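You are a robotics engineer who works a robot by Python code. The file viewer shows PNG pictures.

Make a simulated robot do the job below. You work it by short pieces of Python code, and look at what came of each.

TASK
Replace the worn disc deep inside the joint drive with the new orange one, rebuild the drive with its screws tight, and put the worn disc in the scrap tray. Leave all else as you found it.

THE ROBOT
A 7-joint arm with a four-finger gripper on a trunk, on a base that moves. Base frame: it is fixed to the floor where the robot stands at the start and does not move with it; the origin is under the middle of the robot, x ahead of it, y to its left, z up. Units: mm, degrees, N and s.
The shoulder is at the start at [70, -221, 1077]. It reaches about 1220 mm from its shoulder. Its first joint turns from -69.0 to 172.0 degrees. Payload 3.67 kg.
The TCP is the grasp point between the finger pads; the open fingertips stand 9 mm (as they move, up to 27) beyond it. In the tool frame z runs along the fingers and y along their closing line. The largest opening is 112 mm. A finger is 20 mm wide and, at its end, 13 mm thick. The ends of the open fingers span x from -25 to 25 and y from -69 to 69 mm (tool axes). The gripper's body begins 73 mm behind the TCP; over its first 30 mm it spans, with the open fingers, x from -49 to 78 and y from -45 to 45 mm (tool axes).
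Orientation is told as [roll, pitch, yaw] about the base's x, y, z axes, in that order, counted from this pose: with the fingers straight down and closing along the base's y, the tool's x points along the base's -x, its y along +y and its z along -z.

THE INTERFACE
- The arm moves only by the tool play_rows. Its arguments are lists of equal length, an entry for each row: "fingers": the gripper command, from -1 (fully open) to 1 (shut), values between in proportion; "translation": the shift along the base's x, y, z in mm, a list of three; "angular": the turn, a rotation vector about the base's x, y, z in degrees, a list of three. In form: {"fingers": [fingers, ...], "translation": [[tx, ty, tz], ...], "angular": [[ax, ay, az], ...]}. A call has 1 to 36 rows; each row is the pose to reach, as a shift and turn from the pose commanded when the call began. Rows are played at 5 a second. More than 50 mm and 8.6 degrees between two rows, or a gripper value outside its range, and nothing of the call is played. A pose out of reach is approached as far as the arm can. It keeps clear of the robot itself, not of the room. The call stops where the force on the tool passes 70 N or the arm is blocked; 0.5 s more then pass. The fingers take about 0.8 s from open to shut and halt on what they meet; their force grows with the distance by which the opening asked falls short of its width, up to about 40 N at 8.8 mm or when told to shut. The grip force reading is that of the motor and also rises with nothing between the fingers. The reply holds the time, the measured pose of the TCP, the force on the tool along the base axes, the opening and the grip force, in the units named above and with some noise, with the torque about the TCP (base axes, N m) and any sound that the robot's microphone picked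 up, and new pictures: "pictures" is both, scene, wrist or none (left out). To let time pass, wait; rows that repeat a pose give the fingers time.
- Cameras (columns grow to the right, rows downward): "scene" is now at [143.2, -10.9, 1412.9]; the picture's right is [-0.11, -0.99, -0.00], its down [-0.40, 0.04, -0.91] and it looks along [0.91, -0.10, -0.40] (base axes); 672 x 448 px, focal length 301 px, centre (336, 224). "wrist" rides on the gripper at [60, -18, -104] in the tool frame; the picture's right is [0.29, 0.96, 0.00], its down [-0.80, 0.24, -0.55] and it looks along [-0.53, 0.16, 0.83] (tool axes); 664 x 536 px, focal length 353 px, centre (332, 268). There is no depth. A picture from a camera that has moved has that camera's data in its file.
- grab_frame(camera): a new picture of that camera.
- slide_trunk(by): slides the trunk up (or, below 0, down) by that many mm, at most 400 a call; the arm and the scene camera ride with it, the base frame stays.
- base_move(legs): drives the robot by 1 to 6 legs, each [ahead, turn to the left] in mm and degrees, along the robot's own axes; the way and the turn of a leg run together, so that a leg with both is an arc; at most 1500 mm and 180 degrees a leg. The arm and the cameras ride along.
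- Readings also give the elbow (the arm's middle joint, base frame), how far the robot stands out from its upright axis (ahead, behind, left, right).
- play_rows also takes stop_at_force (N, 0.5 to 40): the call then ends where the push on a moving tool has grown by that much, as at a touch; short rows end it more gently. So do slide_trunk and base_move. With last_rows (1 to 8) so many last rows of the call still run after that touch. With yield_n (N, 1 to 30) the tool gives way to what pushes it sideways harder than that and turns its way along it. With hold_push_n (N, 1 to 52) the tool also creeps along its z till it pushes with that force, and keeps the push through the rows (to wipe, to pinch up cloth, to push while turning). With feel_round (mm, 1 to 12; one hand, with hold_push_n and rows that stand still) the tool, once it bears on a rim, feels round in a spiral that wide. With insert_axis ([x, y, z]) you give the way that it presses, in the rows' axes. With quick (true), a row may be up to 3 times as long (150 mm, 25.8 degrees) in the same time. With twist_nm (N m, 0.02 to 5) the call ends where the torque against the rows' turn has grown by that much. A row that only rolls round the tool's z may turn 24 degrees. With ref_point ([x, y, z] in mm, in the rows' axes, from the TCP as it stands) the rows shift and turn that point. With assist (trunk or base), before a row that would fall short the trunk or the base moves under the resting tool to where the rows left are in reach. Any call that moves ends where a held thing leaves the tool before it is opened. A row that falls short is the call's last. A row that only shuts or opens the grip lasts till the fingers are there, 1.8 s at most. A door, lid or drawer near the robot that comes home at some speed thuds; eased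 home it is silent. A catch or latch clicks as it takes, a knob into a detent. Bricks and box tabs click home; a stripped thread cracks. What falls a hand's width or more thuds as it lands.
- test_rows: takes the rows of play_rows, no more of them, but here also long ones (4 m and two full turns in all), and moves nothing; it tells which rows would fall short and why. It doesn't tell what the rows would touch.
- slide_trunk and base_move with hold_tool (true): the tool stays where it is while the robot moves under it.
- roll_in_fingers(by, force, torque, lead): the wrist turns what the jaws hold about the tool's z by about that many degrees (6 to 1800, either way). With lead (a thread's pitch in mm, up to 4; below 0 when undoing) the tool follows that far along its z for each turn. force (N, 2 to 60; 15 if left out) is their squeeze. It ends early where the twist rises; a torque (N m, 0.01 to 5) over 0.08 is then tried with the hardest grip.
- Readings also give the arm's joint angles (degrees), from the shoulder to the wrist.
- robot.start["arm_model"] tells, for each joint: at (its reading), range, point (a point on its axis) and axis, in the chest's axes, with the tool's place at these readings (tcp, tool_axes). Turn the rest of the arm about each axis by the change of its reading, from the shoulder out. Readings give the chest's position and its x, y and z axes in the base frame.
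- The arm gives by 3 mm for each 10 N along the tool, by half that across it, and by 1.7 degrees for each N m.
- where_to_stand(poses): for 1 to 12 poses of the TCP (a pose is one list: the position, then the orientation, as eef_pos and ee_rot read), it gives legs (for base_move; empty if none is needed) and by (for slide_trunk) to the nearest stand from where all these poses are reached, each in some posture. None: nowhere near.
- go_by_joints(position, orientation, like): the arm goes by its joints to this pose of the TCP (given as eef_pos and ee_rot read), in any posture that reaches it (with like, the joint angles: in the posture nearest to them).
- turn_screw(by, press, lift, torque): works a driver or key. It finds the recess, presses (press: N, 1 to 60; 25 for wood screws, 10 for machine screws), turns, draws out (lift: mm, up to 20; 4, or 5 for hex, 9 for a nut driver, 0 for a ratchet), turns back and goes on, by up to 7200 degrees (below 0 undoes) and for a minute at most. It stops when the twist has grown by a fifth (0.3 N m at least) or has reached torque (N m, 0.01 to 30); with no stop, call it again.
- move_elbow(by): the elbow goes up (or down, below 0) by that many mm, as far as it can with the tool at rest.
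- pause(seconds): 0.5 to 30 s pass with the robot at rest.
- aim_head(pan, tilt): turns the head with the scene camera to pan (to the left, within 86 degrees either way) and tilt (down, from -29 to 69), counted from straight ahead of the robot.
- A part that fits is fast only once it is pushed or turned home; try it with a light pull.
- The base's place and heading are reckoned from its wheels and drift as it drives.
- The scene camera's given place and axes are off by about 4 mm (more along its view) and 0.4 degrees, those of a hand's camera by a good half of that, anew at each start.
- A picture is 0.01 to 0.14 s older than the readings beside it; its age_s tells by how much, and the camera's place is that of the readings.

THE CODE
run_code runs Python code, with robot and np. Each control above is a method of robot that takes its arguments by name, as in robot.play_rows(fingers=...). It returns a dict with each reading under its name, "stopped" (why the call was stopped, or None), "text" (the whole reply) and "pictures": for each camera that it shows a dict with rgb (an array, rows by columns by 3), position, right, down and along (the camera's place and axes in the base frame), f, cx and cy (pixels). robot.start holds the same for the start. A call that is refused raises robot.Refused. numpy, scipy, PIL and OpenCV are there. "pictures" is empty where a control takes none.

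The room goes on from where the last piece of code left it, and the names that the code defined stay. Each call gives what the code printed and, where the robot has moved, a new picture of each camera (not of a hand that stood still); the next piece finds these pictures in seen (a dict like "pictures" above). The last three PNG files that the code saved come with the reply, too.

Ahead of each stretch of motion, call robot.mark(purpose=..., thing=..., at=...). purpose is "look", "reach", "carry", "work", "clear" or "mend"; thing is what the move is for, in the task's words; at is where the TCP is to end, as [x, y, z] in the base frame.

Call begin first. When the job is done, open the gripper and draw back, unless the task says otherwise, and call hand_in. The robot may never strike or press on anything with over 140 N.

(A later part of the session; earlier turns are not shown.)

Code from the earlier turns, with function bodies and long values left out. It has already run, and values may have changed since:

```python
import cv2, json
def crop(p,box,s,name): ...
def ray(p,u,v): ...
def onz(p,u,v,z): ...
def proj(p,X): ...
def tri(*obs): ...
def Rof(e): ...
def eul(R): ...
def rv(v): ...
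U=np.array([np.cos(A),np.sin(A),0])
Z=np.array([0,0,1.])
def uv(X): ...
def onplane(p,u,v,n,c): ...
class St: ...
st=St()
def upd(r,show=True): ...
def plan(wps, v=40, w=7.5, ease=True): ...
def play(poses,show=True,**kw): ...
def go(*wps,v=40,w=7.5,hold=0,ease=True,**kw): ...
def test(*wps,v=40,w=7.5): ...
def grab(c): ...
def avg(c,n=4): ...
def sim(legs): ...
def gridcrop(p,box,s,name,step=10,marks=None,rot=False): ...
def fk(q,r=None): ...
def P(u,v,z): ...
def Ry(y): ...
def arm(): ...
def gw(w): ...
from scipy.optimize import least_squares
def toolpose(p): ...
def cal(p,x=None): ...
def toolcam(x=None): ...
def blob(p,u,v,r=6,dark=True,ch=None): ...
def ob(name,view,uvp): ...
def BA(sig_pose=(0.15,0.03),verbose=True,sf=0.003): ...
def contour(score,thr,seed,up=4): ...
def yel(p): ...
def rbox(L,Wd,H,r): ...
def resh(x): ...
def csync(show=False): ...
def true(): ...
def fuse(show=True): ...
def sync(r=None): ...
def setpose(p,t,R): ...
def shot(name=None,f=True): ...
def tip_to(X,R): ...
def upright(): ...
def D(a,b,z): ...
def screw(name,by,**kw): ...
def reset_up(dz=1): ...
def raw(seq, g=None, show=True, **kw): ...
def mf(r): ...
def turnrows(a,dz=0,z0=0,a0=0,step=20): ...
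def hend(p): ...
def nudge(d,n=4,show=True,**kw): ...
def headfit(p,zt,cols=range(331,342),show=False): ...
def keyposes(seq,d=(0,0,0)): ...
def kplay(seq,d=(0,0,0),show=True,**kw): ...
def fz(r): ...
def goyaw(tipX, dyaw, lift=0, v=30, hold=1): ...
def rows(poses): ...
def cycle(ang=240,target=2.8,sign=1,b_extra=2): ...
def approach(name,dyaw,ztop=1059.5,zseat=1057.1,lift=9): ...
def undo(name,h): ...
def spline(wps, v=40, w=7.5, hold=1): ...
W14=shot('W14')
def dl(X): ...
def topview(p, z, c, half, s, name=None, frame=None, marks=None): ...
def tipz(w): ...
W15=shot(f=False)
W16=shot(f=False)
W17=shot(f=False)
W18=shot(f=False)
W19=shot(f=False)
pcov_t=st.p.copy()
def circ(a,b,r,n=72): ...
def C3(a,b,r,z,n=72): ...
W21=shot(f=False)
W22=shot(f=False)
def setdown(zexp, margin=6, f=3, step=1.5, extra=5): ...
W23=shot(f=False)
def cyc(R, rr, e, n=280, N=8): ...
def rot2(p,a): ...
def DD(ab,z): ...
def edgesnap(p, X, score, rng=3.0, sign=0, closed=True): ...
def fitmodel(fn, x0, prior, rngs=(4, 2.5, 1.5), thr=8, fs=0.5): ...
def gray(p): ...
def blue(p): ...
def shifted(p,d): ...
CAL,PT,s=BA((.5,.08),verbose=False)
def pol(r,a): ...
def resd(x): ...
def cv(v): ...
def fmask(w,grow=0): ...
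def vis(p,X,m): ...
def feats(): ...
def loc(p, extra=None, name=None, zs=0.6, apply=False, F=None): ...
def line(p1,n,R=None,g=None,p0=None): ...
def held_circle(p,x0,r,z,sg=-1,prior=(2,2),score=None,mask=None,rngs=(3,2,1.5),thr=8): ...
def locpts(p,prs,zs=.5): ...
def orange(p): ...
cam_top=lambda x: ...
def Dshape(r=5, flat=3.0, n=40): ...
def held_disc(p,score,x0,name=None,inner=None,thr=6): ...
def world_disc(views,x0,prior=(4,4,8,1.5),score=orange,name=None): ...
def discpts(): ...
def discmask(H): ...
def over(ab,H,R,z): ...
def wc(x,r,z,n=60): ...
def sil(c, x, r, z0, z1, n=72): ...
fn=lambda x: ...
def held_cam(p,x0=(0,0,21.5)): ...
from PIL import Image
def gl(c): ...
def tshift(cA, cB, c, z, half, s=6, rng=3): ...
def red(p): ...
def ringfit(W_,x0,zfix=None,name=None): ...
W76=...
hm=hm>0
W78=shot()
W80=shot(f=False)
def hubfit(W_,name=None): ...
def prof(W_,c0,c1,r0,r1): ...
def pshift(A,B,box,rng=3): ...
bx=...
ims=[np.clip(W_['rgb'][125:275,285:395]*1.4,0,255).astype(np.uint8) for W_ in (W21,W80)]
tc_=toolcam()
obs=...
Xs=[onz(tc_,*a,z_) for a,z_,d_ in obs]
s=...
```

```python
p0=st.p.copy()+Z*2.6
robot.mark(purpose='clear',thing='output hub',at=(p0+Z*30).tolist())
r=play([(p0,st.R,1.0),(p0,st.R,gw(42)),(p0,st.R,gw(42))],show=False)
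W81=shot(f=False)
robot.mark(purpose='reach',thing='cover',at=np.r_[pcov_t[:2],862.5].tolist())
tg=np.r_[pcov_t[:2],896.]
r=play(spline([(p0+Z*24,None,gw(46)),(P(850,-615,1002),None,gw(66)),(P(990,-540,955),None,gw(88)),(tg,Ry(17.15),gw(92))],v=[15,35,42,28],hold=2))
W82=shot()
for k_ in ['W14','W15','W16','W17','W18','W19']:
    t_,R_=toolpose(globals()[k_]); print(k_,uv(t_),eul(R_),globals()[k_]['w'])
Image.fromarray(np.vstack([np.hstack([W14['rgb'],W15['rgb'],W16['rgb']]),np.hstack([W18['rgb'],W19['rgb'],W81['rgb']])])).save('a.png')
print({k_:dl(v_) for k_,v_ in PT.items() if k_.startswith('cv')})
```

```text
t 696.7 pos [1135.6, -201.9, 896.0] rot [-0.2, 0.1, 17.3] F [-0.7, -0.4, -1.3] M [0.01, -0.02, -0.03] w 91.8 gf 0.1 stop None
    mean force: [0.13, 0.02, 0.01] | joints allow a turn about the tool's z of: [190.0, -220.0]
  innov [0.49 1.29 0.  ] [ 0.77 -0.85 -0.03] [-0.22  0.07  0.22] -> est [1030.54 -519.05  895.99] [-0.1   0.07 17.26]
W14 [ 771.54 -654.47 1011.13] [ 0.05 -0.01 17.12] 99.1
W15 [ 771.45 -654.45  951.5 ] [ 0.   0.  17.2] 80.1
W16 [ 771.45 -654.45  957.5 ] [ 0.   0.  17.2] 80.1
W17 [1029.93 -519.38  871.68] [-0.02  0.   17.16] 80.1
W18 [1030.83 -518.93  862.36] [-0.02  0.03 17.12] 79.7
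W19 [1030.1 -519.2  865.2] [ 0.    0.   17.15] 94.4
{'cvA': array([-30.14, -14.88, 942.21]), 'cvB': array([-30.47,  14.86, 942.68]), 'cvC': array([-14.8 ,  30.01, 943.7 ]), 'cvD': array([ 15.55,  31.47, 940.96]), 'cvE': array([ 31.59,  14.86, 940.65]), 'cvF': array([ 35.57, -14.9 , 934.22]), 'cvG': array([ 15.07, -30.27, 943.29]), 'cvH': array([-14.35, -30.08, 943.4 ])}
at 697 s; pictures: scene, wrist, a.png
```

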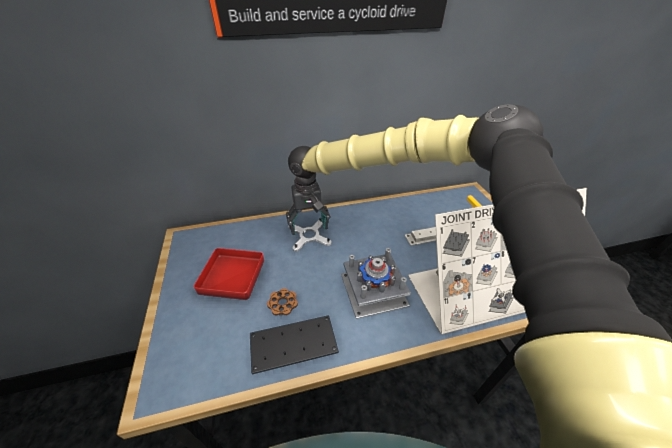

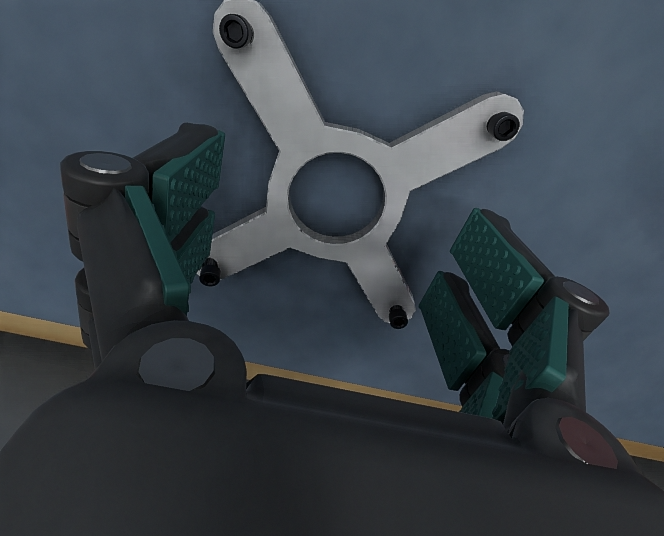

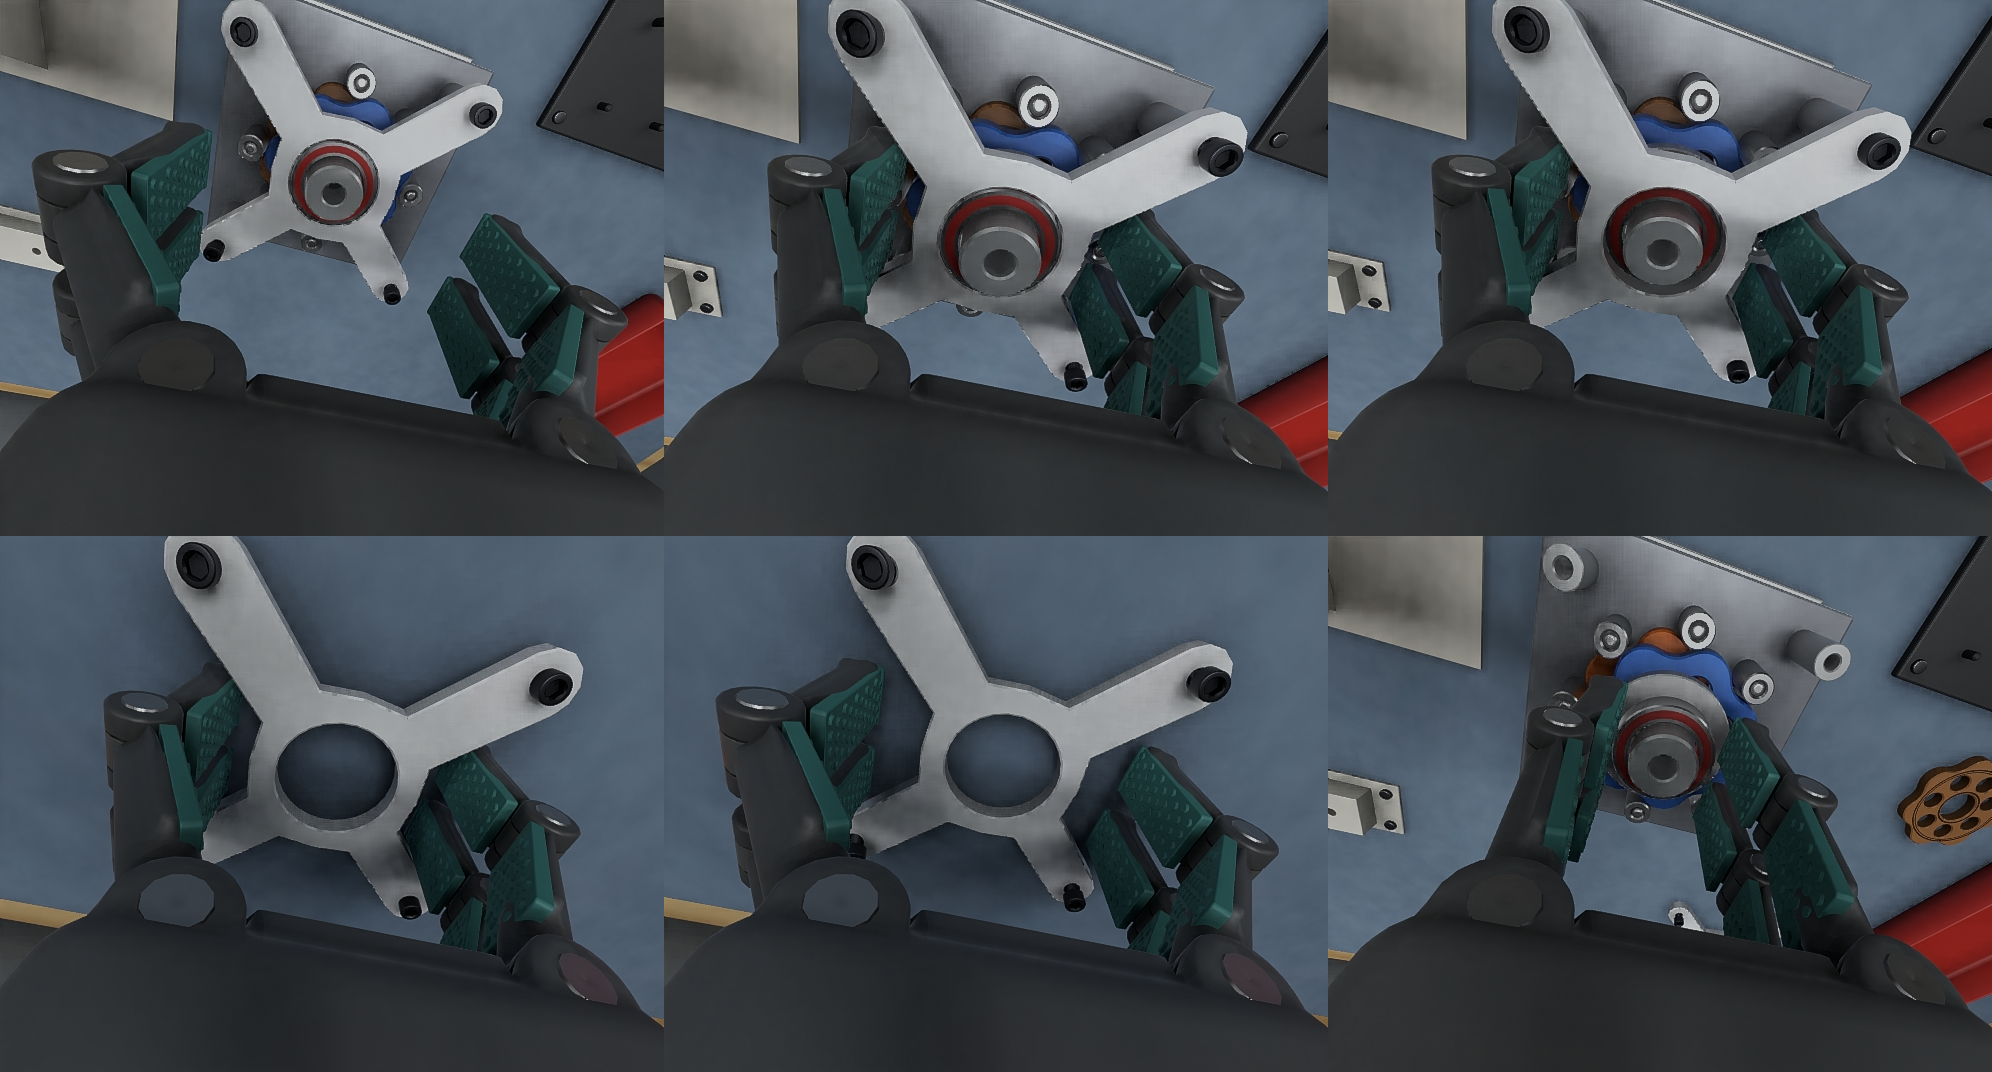

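```python
def covpts(rb=21.3,hw=11.0):
    o=[(circ(0,0,rb,60),1)]
    for a in (45,135,225,315):
        s_=np.linspace(37,66,20)
        o.append((rot2(np.c_[s_,np.full(20,-hw)],a),-1)); o.append((rot2(np.c_[s_[::-1],np.full(20,hw)],a),-1))
    return o
def edgesnap_open(p,X,sc,rg,sg): return edgesnap(p,X,sc,rg,sg)
tcz=toolcam()
def held_cover(W_,x0,name=None,prior=(3,3,3,3,.8,.8,.4,.3),mask=None):
    g=gray(W_); m=fmask(W_['w'],0) if mask is None else mask
    def pts(x,q): return np.c_[rot2(q,x[3]),np.zeros(len(q))]@rv([x[4],x[5],0]).T+x[:3]
    def fn(x):
        o=[]
        for q,sg in covpts(x[6],x[7]):
            X=pts(x,q); k=np.ones(len(X),bool); k[[0,-1]]=False
            o.append((tcz,X,g,sg,k&vis(tcz,X,m)))
        return o
    x=fitmodel(fn,x0,prior,rngs=(5,3,1.5),thr=8)
    if name: gridcrop(W_,(170,0,600,400),3.2,name,20,marks=[proj(tcz,c[1][c[4]]) for c in fn(x) if c[4].sum()>1])
    print('cover',x,fitmodel.info); return x
mm=np.zeros((536,664),bool); mm[325:,:250]=True; mm[375:]=True
C82=held_cover(W82,[0,0,50.7,0,0,0,21.3,11],name='a.png',mask=mm)
```

```text
cover [-0.63  0.75 49.66  0.19  0.22 -1.78 22.44 10.91] (126, 0.19222118164934346)
at 697 s; pictures: a.png
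```

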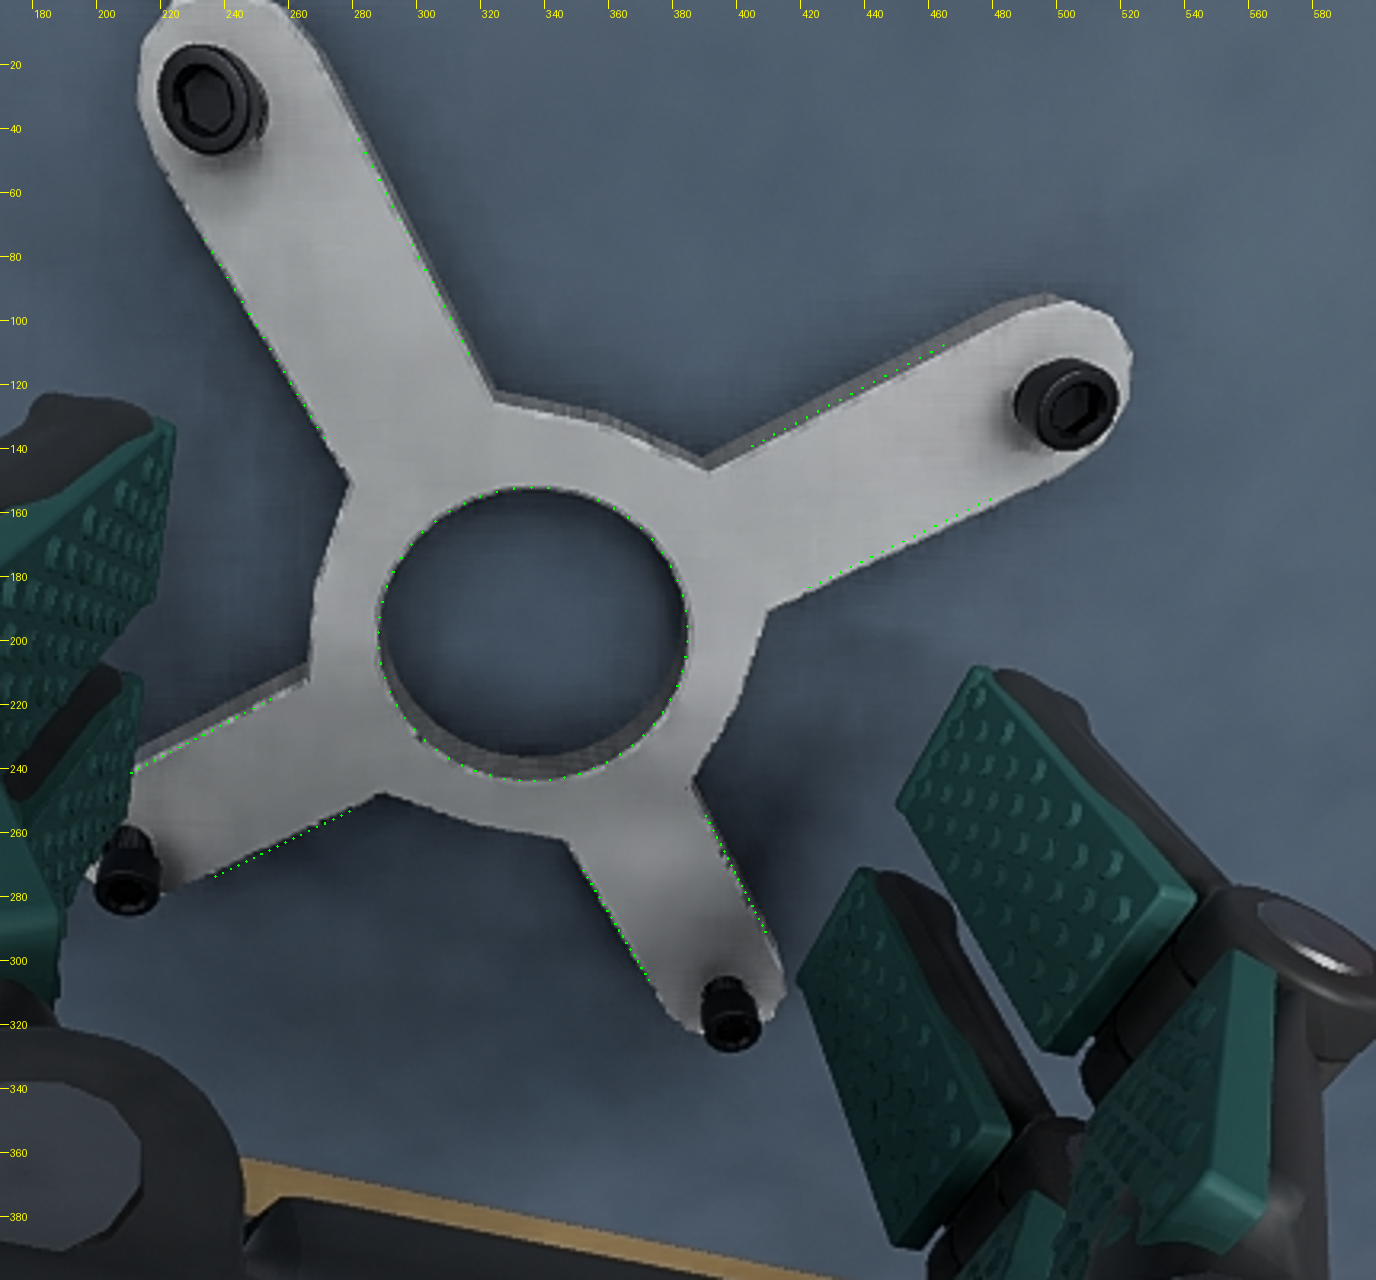

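```python
pr_=(3,3,3,3,.8,.8,.1,.05)
C14=held_cover(W14,[0,0,68,0,0,0,22.4,10.95],mask=mm,prior=pr_)
mm2=mm.copy(); mm2[130:330,:250]=True; mm2[215:,430:]=True
C15=held_cover(W15,[0,0,9,0,0,0,22.4,10.95],name='a.png',mask=mm2,prior=pr_)
C16=held_cover(W16,[0,0,9,0,0,0,22.4,10.95],mask=mm2,prior=pr_)
C17=held_cover(W17,[0,0,9,0,0,0,22.4,10.95],mask=mm2,prior=pr_)
C18=held_cover(W18,[0,0,12,0,0,0,22.4,10.95],mask=mm2,prior=pr_)
C19=held_cover(W19,[0,0,19.9,0,0,0,22.4,10.95],name='b.png',mask=mm2,prior=pr_)
C82=held_cover(W82,[0,0,50.7,0,0,0,22.4,10.95],mask=mm,prior=pr_)
```

```text
cover [ 1.05 -1.06 64.67  0.27  0.36  0.43 22.38 10.97] (126, 0.25855960599615474)
cover [ 0.9  -0.14  5.61  1.13  2.43 -0.02 22.4  10.95] (130, 0.44383089605322773)
cover [ 0.21  0.25  7.16  0.74  0.95 -1.1  22.38 11.13] (110, 0.24392956163833823)
cover [-0.29  0.24  7.75  0.89  0.11 -1.19 22.39 11.23] (99, 0.2141213126315148)
cover [ 8.09 -2.63 -3.27  1.86  1.53  4.32 18.77 10.95] (96, 0.16392198470789537)
cover [-0.13  1.17 17.02  0.09  0.28 -0.71 22.36 11.05] (93, 0.1208777107985245)
cover [-0.36  0.67 48.9   0.42 -0.16 -0.17 22.43 10.94] (175, 0.13207820487917665)
at 697 s; pictures: a.png, b.png
```

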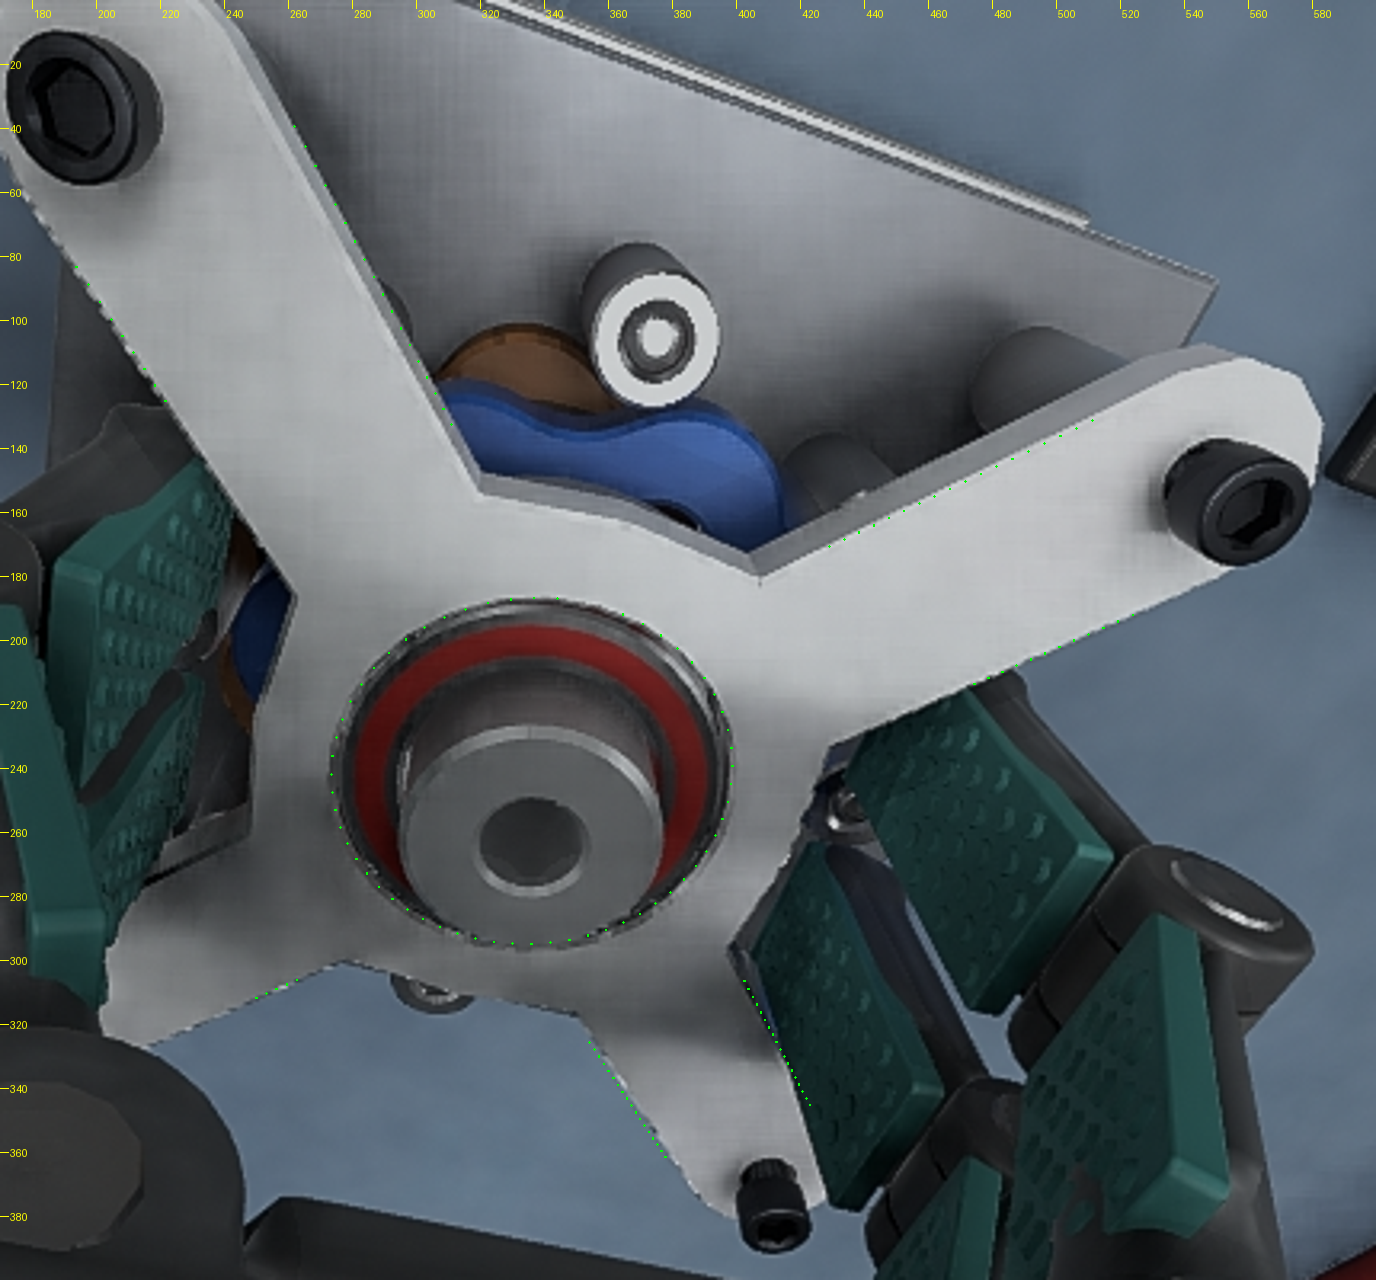

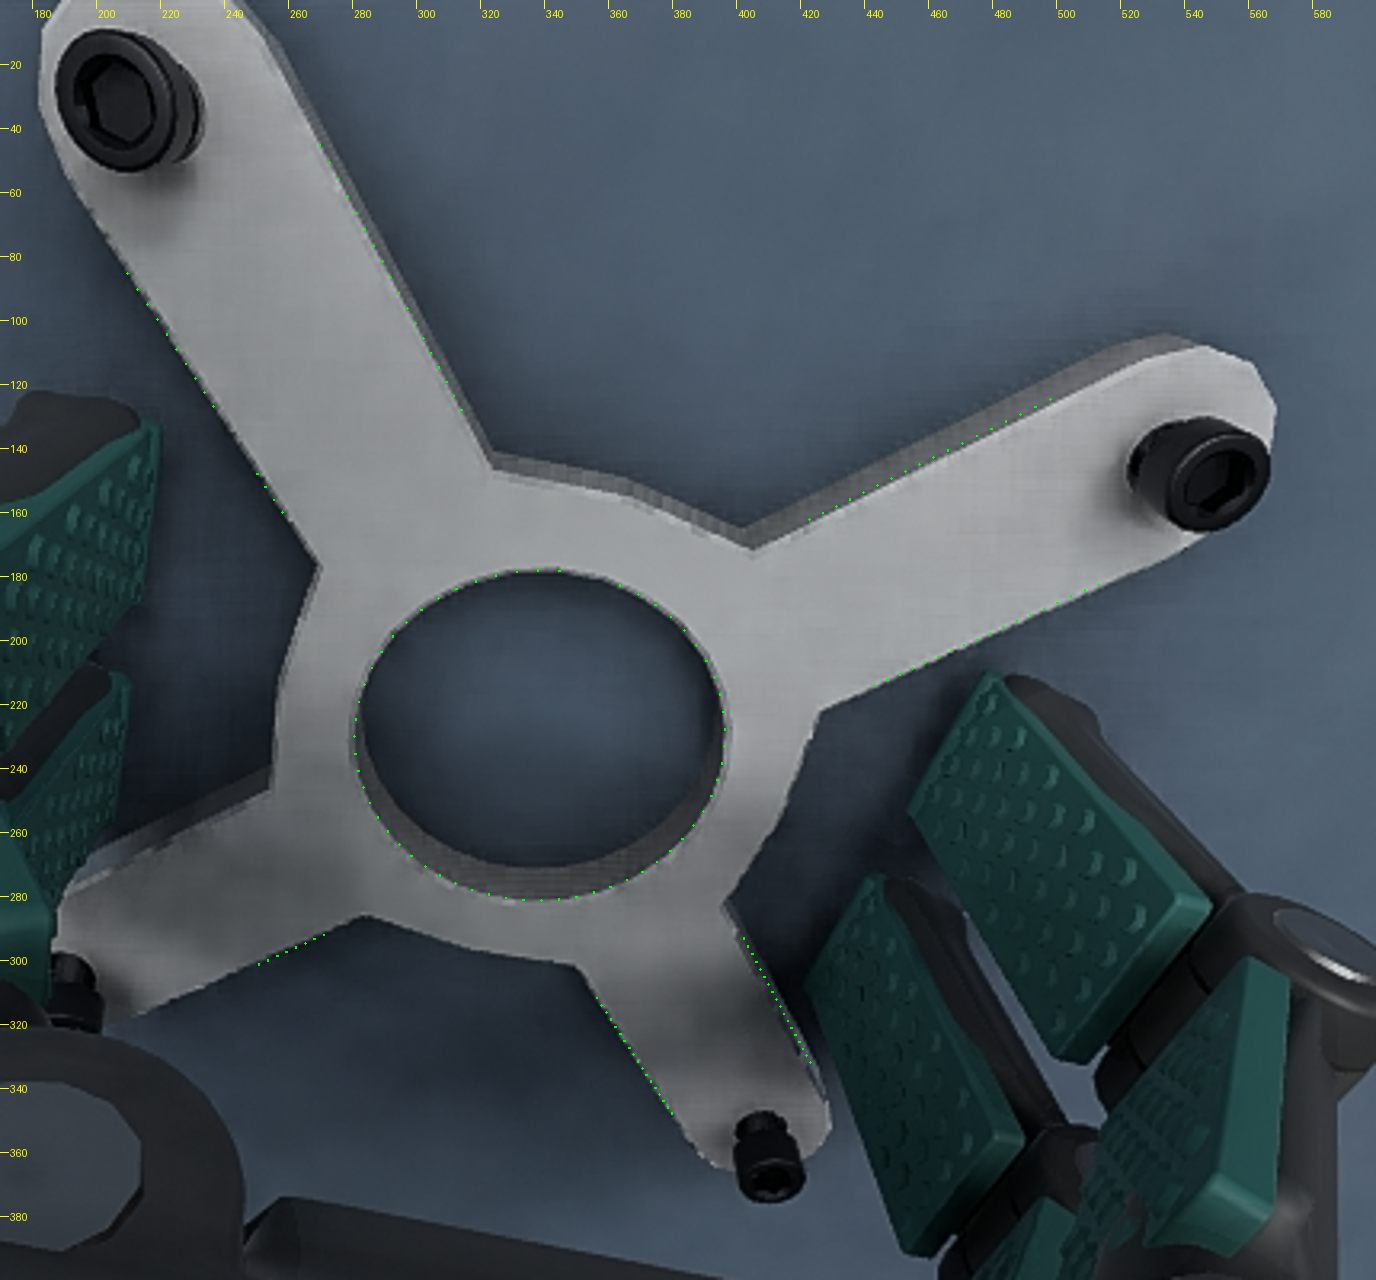

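```python
tg=st.p+st.R@np.array([-.3,.6,0]); tg[2]=863.0; RCV=Ry(17.15)
r=play(spline([(np.r_[tg[:2],878],RCV,None),(tg,RCV,gw(90))],v=[14,9],hold=1),stop_at_force=6,show=False); print(r['stopped'],r['contact_force'])
if not r['stopped']:
    r=play([(tg,RCV,gw(68))]*3)
    W83=shot(f=False)
    C83=held_cover(W83,[0,0,16,0,0,0,22.4,10.95],name='a.png',mask=mm2,prior=pr_)
```

```text
None [0.4, -0.5, 0.1]
t 699.6 pos [1136.1, -201.7, 862.9] rot [0.0, 0.2, 16.8] F [-0.3, 0.0, -0.1] M [-0.04, -0.08, -0.01] w 81.1 gf 39.5 stop None
    mean force: [0.12, -0.3, 0.67] | joints allow a turn about the tool's z of: [190.0, -220.0]
cover [-0.25  0.16 16.16  0.06 -0.18 -0.49 22.4  10.95] (107, 0.11009240816564242)
at 700 s; pictures: scene, wrist, a.png
```

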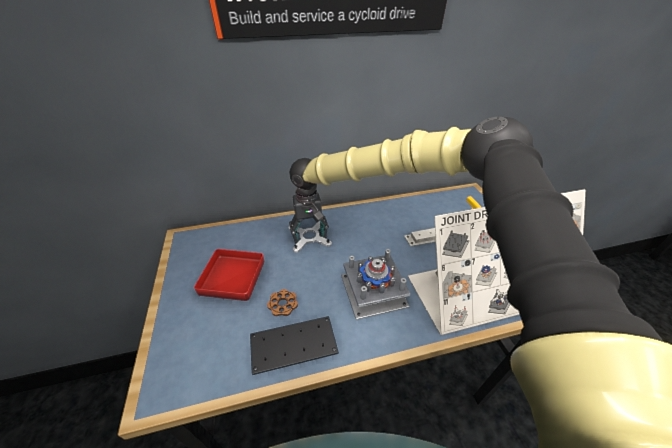

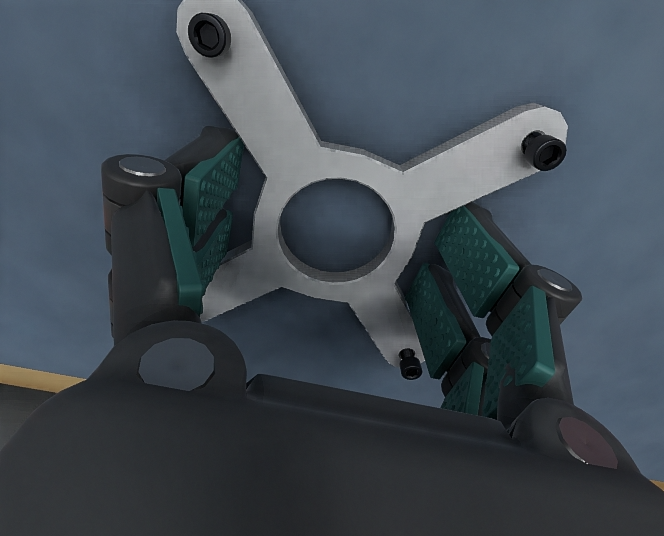

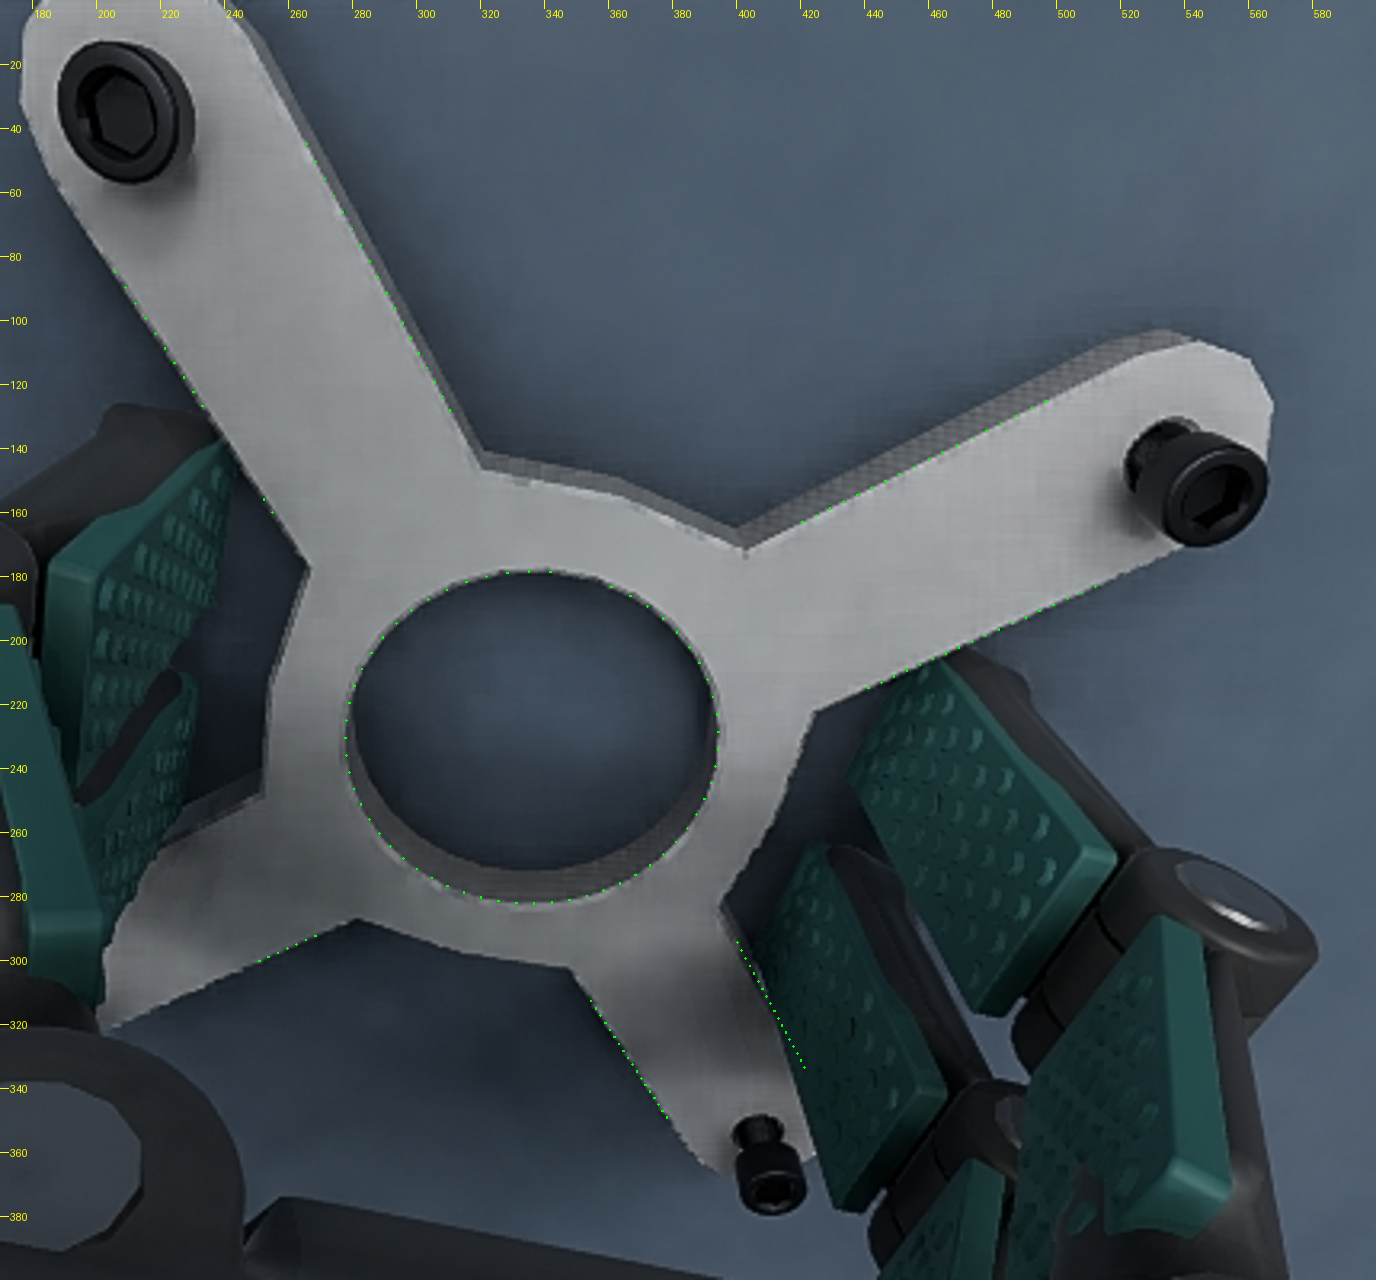

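```python
p0=st.p.copy()
robot.mark(purpose='carry',thing='cover',at=D(0,0,960).tolist())
tg=D(0,-0.2,992.)
r=play(spline([(p0+Z*14,None,None),(p0+Z*55-U*8,None,None),(P(965,-552,985),None,None),(P(850,-615,1003),None,None),(tg,Ry(17.0),None)],v=[7,20,32,32,22],hold=2))
W84=shot()
C84=held_cover(W84,C83,name='a.png',mask=mm2,prior=pr_)
```

```text
t 703.7 pos [926.1, -407.7, 990.5] rot [0.1, 0.0, 16.9] F [0.0, 0.1, -1.1] M [0.0, -0.01, 0.02] w 81.1 gf 39.5 stop None
    mean force: [0.26, 0.15, -1.83] | joints allow a turn about the tool's z of: [110.0, -230.0]
  innov [-0.13 -0.72 -1.5 ] [ 0.25 -0.66 -0.65] [ 0.1   0.02 -0.09] -> est [ 771.2  -655.02  991.29] [ 0.05 -0.01 16.96]
cover [-0.55  0.29 16.73  0.27  0.15 -1.21 22.42 10.93] (102, 0.17890512119069646)
at 704 s; pictures: scene, wrist, a.png
```

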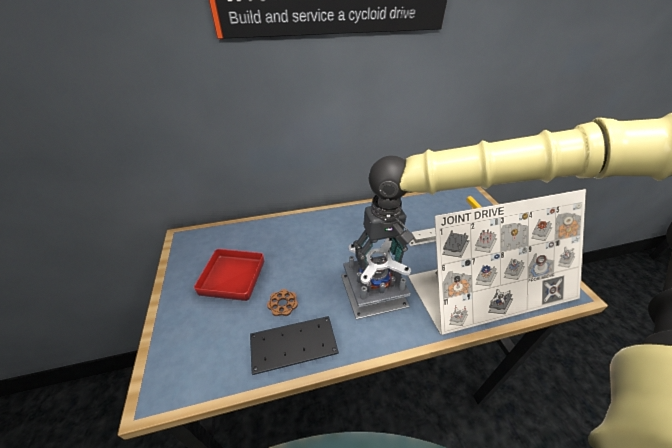

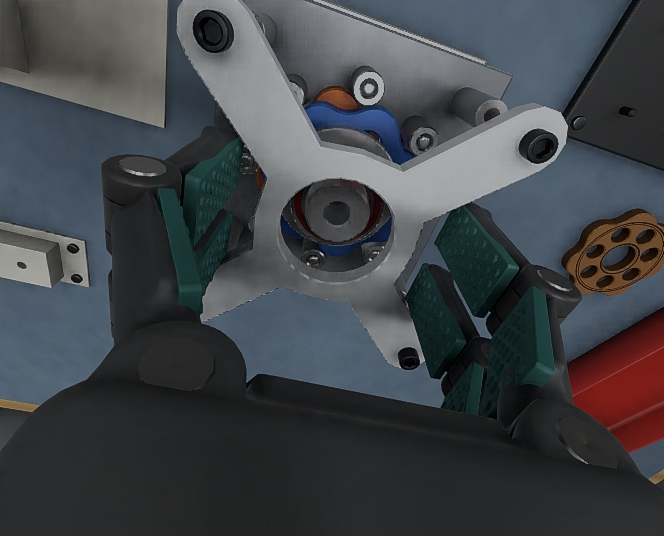

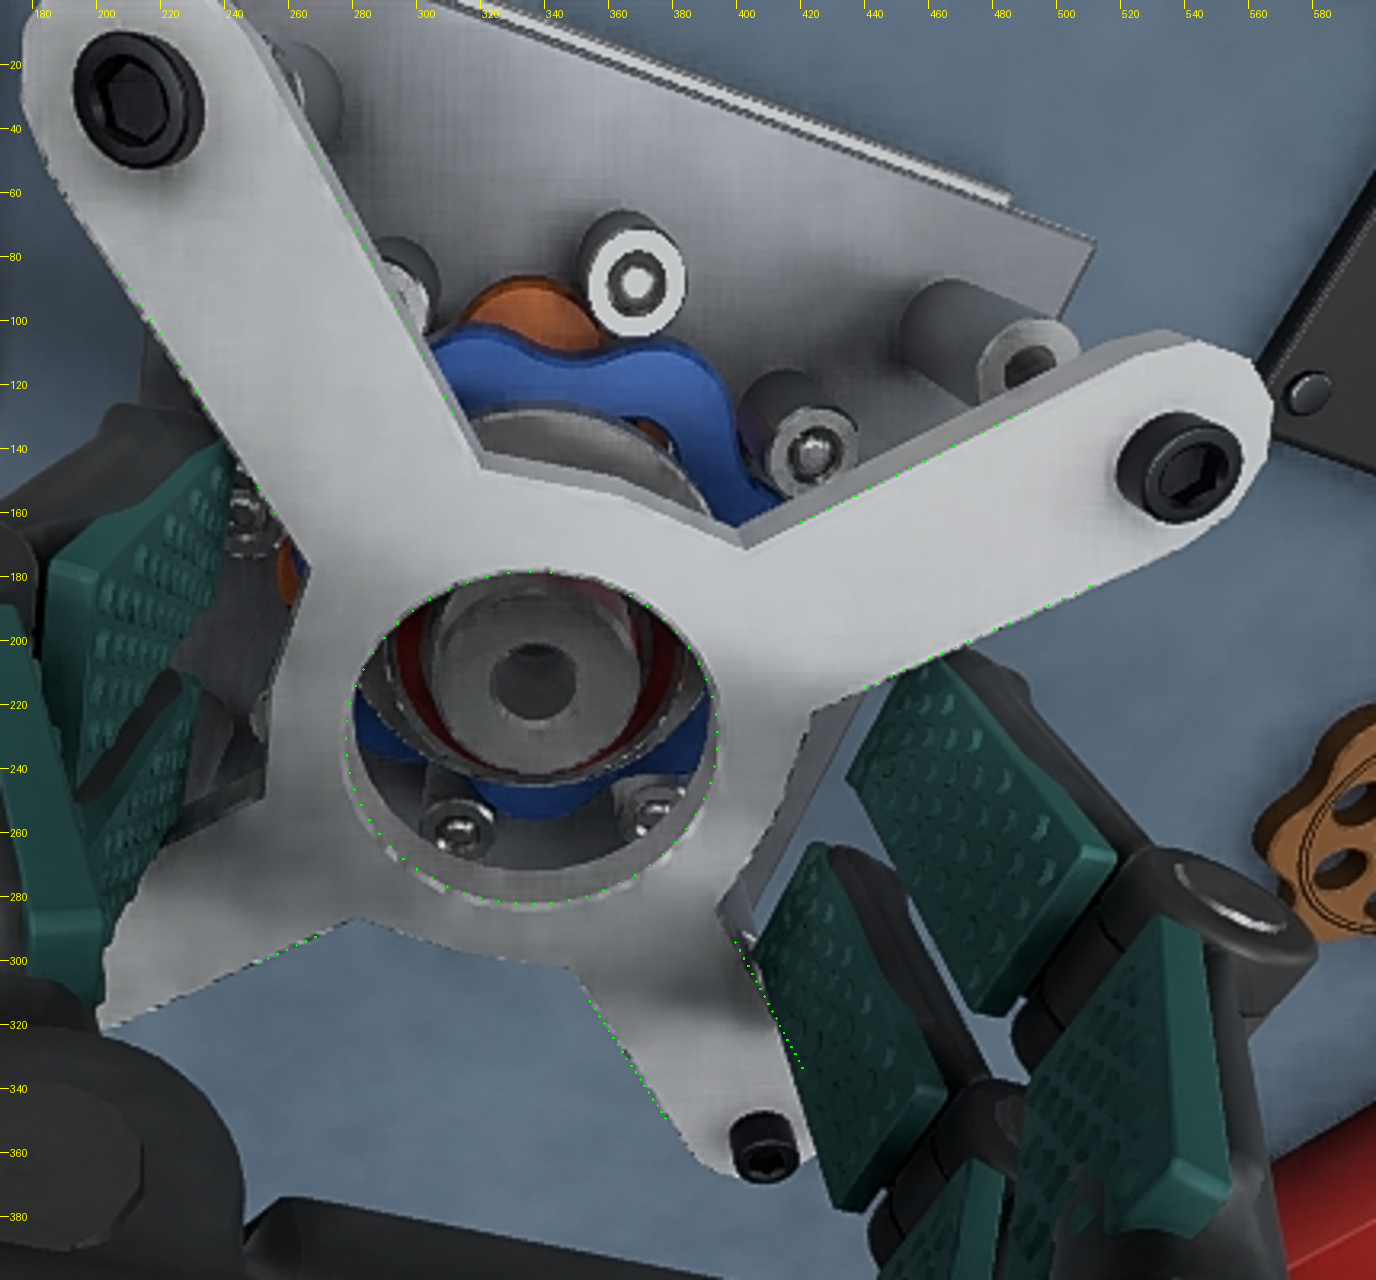

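```python
def covpts(rb=21.3,hw=11.0):
    o=[(circ(0,0,rb,60),1)]
    for a in (45,135,225,315):
        s_=np.linspace(35,72,24)
        o.append((rot2(np.c_[s_,np.full(24,-hw)],a),-1)); o.append((rot2(np.c_[s_[::-1],np.full(24,hw)],a),-1))
    return o
def held_cover(W_,x0,name=None,prior=(3,3,3,3,.05,.05,.5,.3),mask=None):
    g=gray(W_); m=mask
    def pts(x,q): return np.c_[rot2(q,x[3]),np.zeros(len(q))]@rv([x[4],x[5],0]).T+x[:3]
    def fn(x):
        o=[]
        for i_,(q,sg) in enumerate(covpts(x[6],x[7])):
            X=pts(x,q); k=np.ones(len(X),bool); k[[0,-1]]=False
            o.append((tcz,X,g,0,k&vis(tcz,X,m)))
        return o
    x=fitmodel(fn,x0,prior,rngs=(1.8,1.3,1.0),thr=10)
    if name: gridcrop(W_,(170,0,600,400),3.2,name,20,marks=[proj(tcz,c[1][c[4]]) for c in fn(x) if c[4].sum()>1])
    print('cover',x,fitmodel.info); return x
mm3=np.zeros((536,664),bool); mm3[325:,:250]=True; mm3[375:]=True; mm3[130:290,:225]=True; mm3[290:,398:]=True
C83b=held_cover(W83,[-.25,.16,16.2,.1,0,0,22.4,10.95],mask=mm3,name='a.png')
C84b=held_cover(W84,[-.25,.16,16.2,.1,0,0,22.4,10.95],mask=mm3)
C83c=held_cover(W83,[-.25,.16,16.2,.1,0,0,22.4,10.95],mask=mm3,prior=(3,3,3,3,1,1,.5,.3))
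def covmask(C):
    m=np.zeros((536,664),np.uint8)
    for dz in (0,8):
        for a in (45,135,225,315):
            cv2.fillConvexPoly(m,proj(tcz,np.c_[rot2(np.array([[0,-11],[85,-11],[85,11],[0,11.]]),a+C[3])+C[:2],np.full(4,C[2]+dz)]).round().astype(np.int32),1)
        r_=np.zeros_like(m); cv2.fillConvexPoly(r_,proj(tcz,np.c_[circ(C[0],C[1],34.5,32),np.full(32,C[2]+dz)]).round().astype(np.int32),1); m|=r_
    h=np.ones_like(m)
    for dz in (0,8):
        r_=np.zeros_like(m); cv2.fillConvexPoly(r_,proj(tcz,np.c_[circ(C[0],C[1],21.5,32),np.full(32,C[2]+dz)]).round().astype(np.int32),1); h&=r_
    m[h>0]=0
    return cv2.dilate(m,np.ones((5,5),np.uint8))>0
# the plate's near edge and left edge, from a picture with a good fix
q78=loc(W78,extra=hm)
def edge_line(q_,W_,p0_,p1_,z_,n=60,rg=2.):
    X=np.array([onz(q_,*(np.array(p0_)+(np.array(p1_)-np.array(p0_))*f_),z_) for f_ in np.linspace(0,1,n)])
    return X
gridcrop(W78,(280,0,520,120),6,'b.png',10)
q=loc(W84,extra=covmask(C83b),name='l.png'); print(eul(q['R']))
```

```text
cover [-0.21  0.17 16.07  0.05  0.   -0.35 22.4  10.97] (198, 0.14268871474143757)
cover [-0.24  0.26 16.24  0.02 -0.02 -0.27 22.4  10.95] (190, 0.20018740704579968)
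cover [-0.22  0.17 16.08  0.06 -0.01 -0.38 22.4  10.96] (198, 0.14063299676269436)
loc offset [ 0.24 -0.34  0.43] yaw -0.01 (254, 0.30763666908988824) tcp in drive [   0.7    -0.95 1001.63]
loc offset [ 0.33 -0.56  0.23] yaw -0.12 (120, 0.30414807779492536) tcp in drive [  0.37  -1.22 991.52]
[ 0.05 -0.01 16.83]
at 704 s; pictures: a.png, b.png, l.png
```

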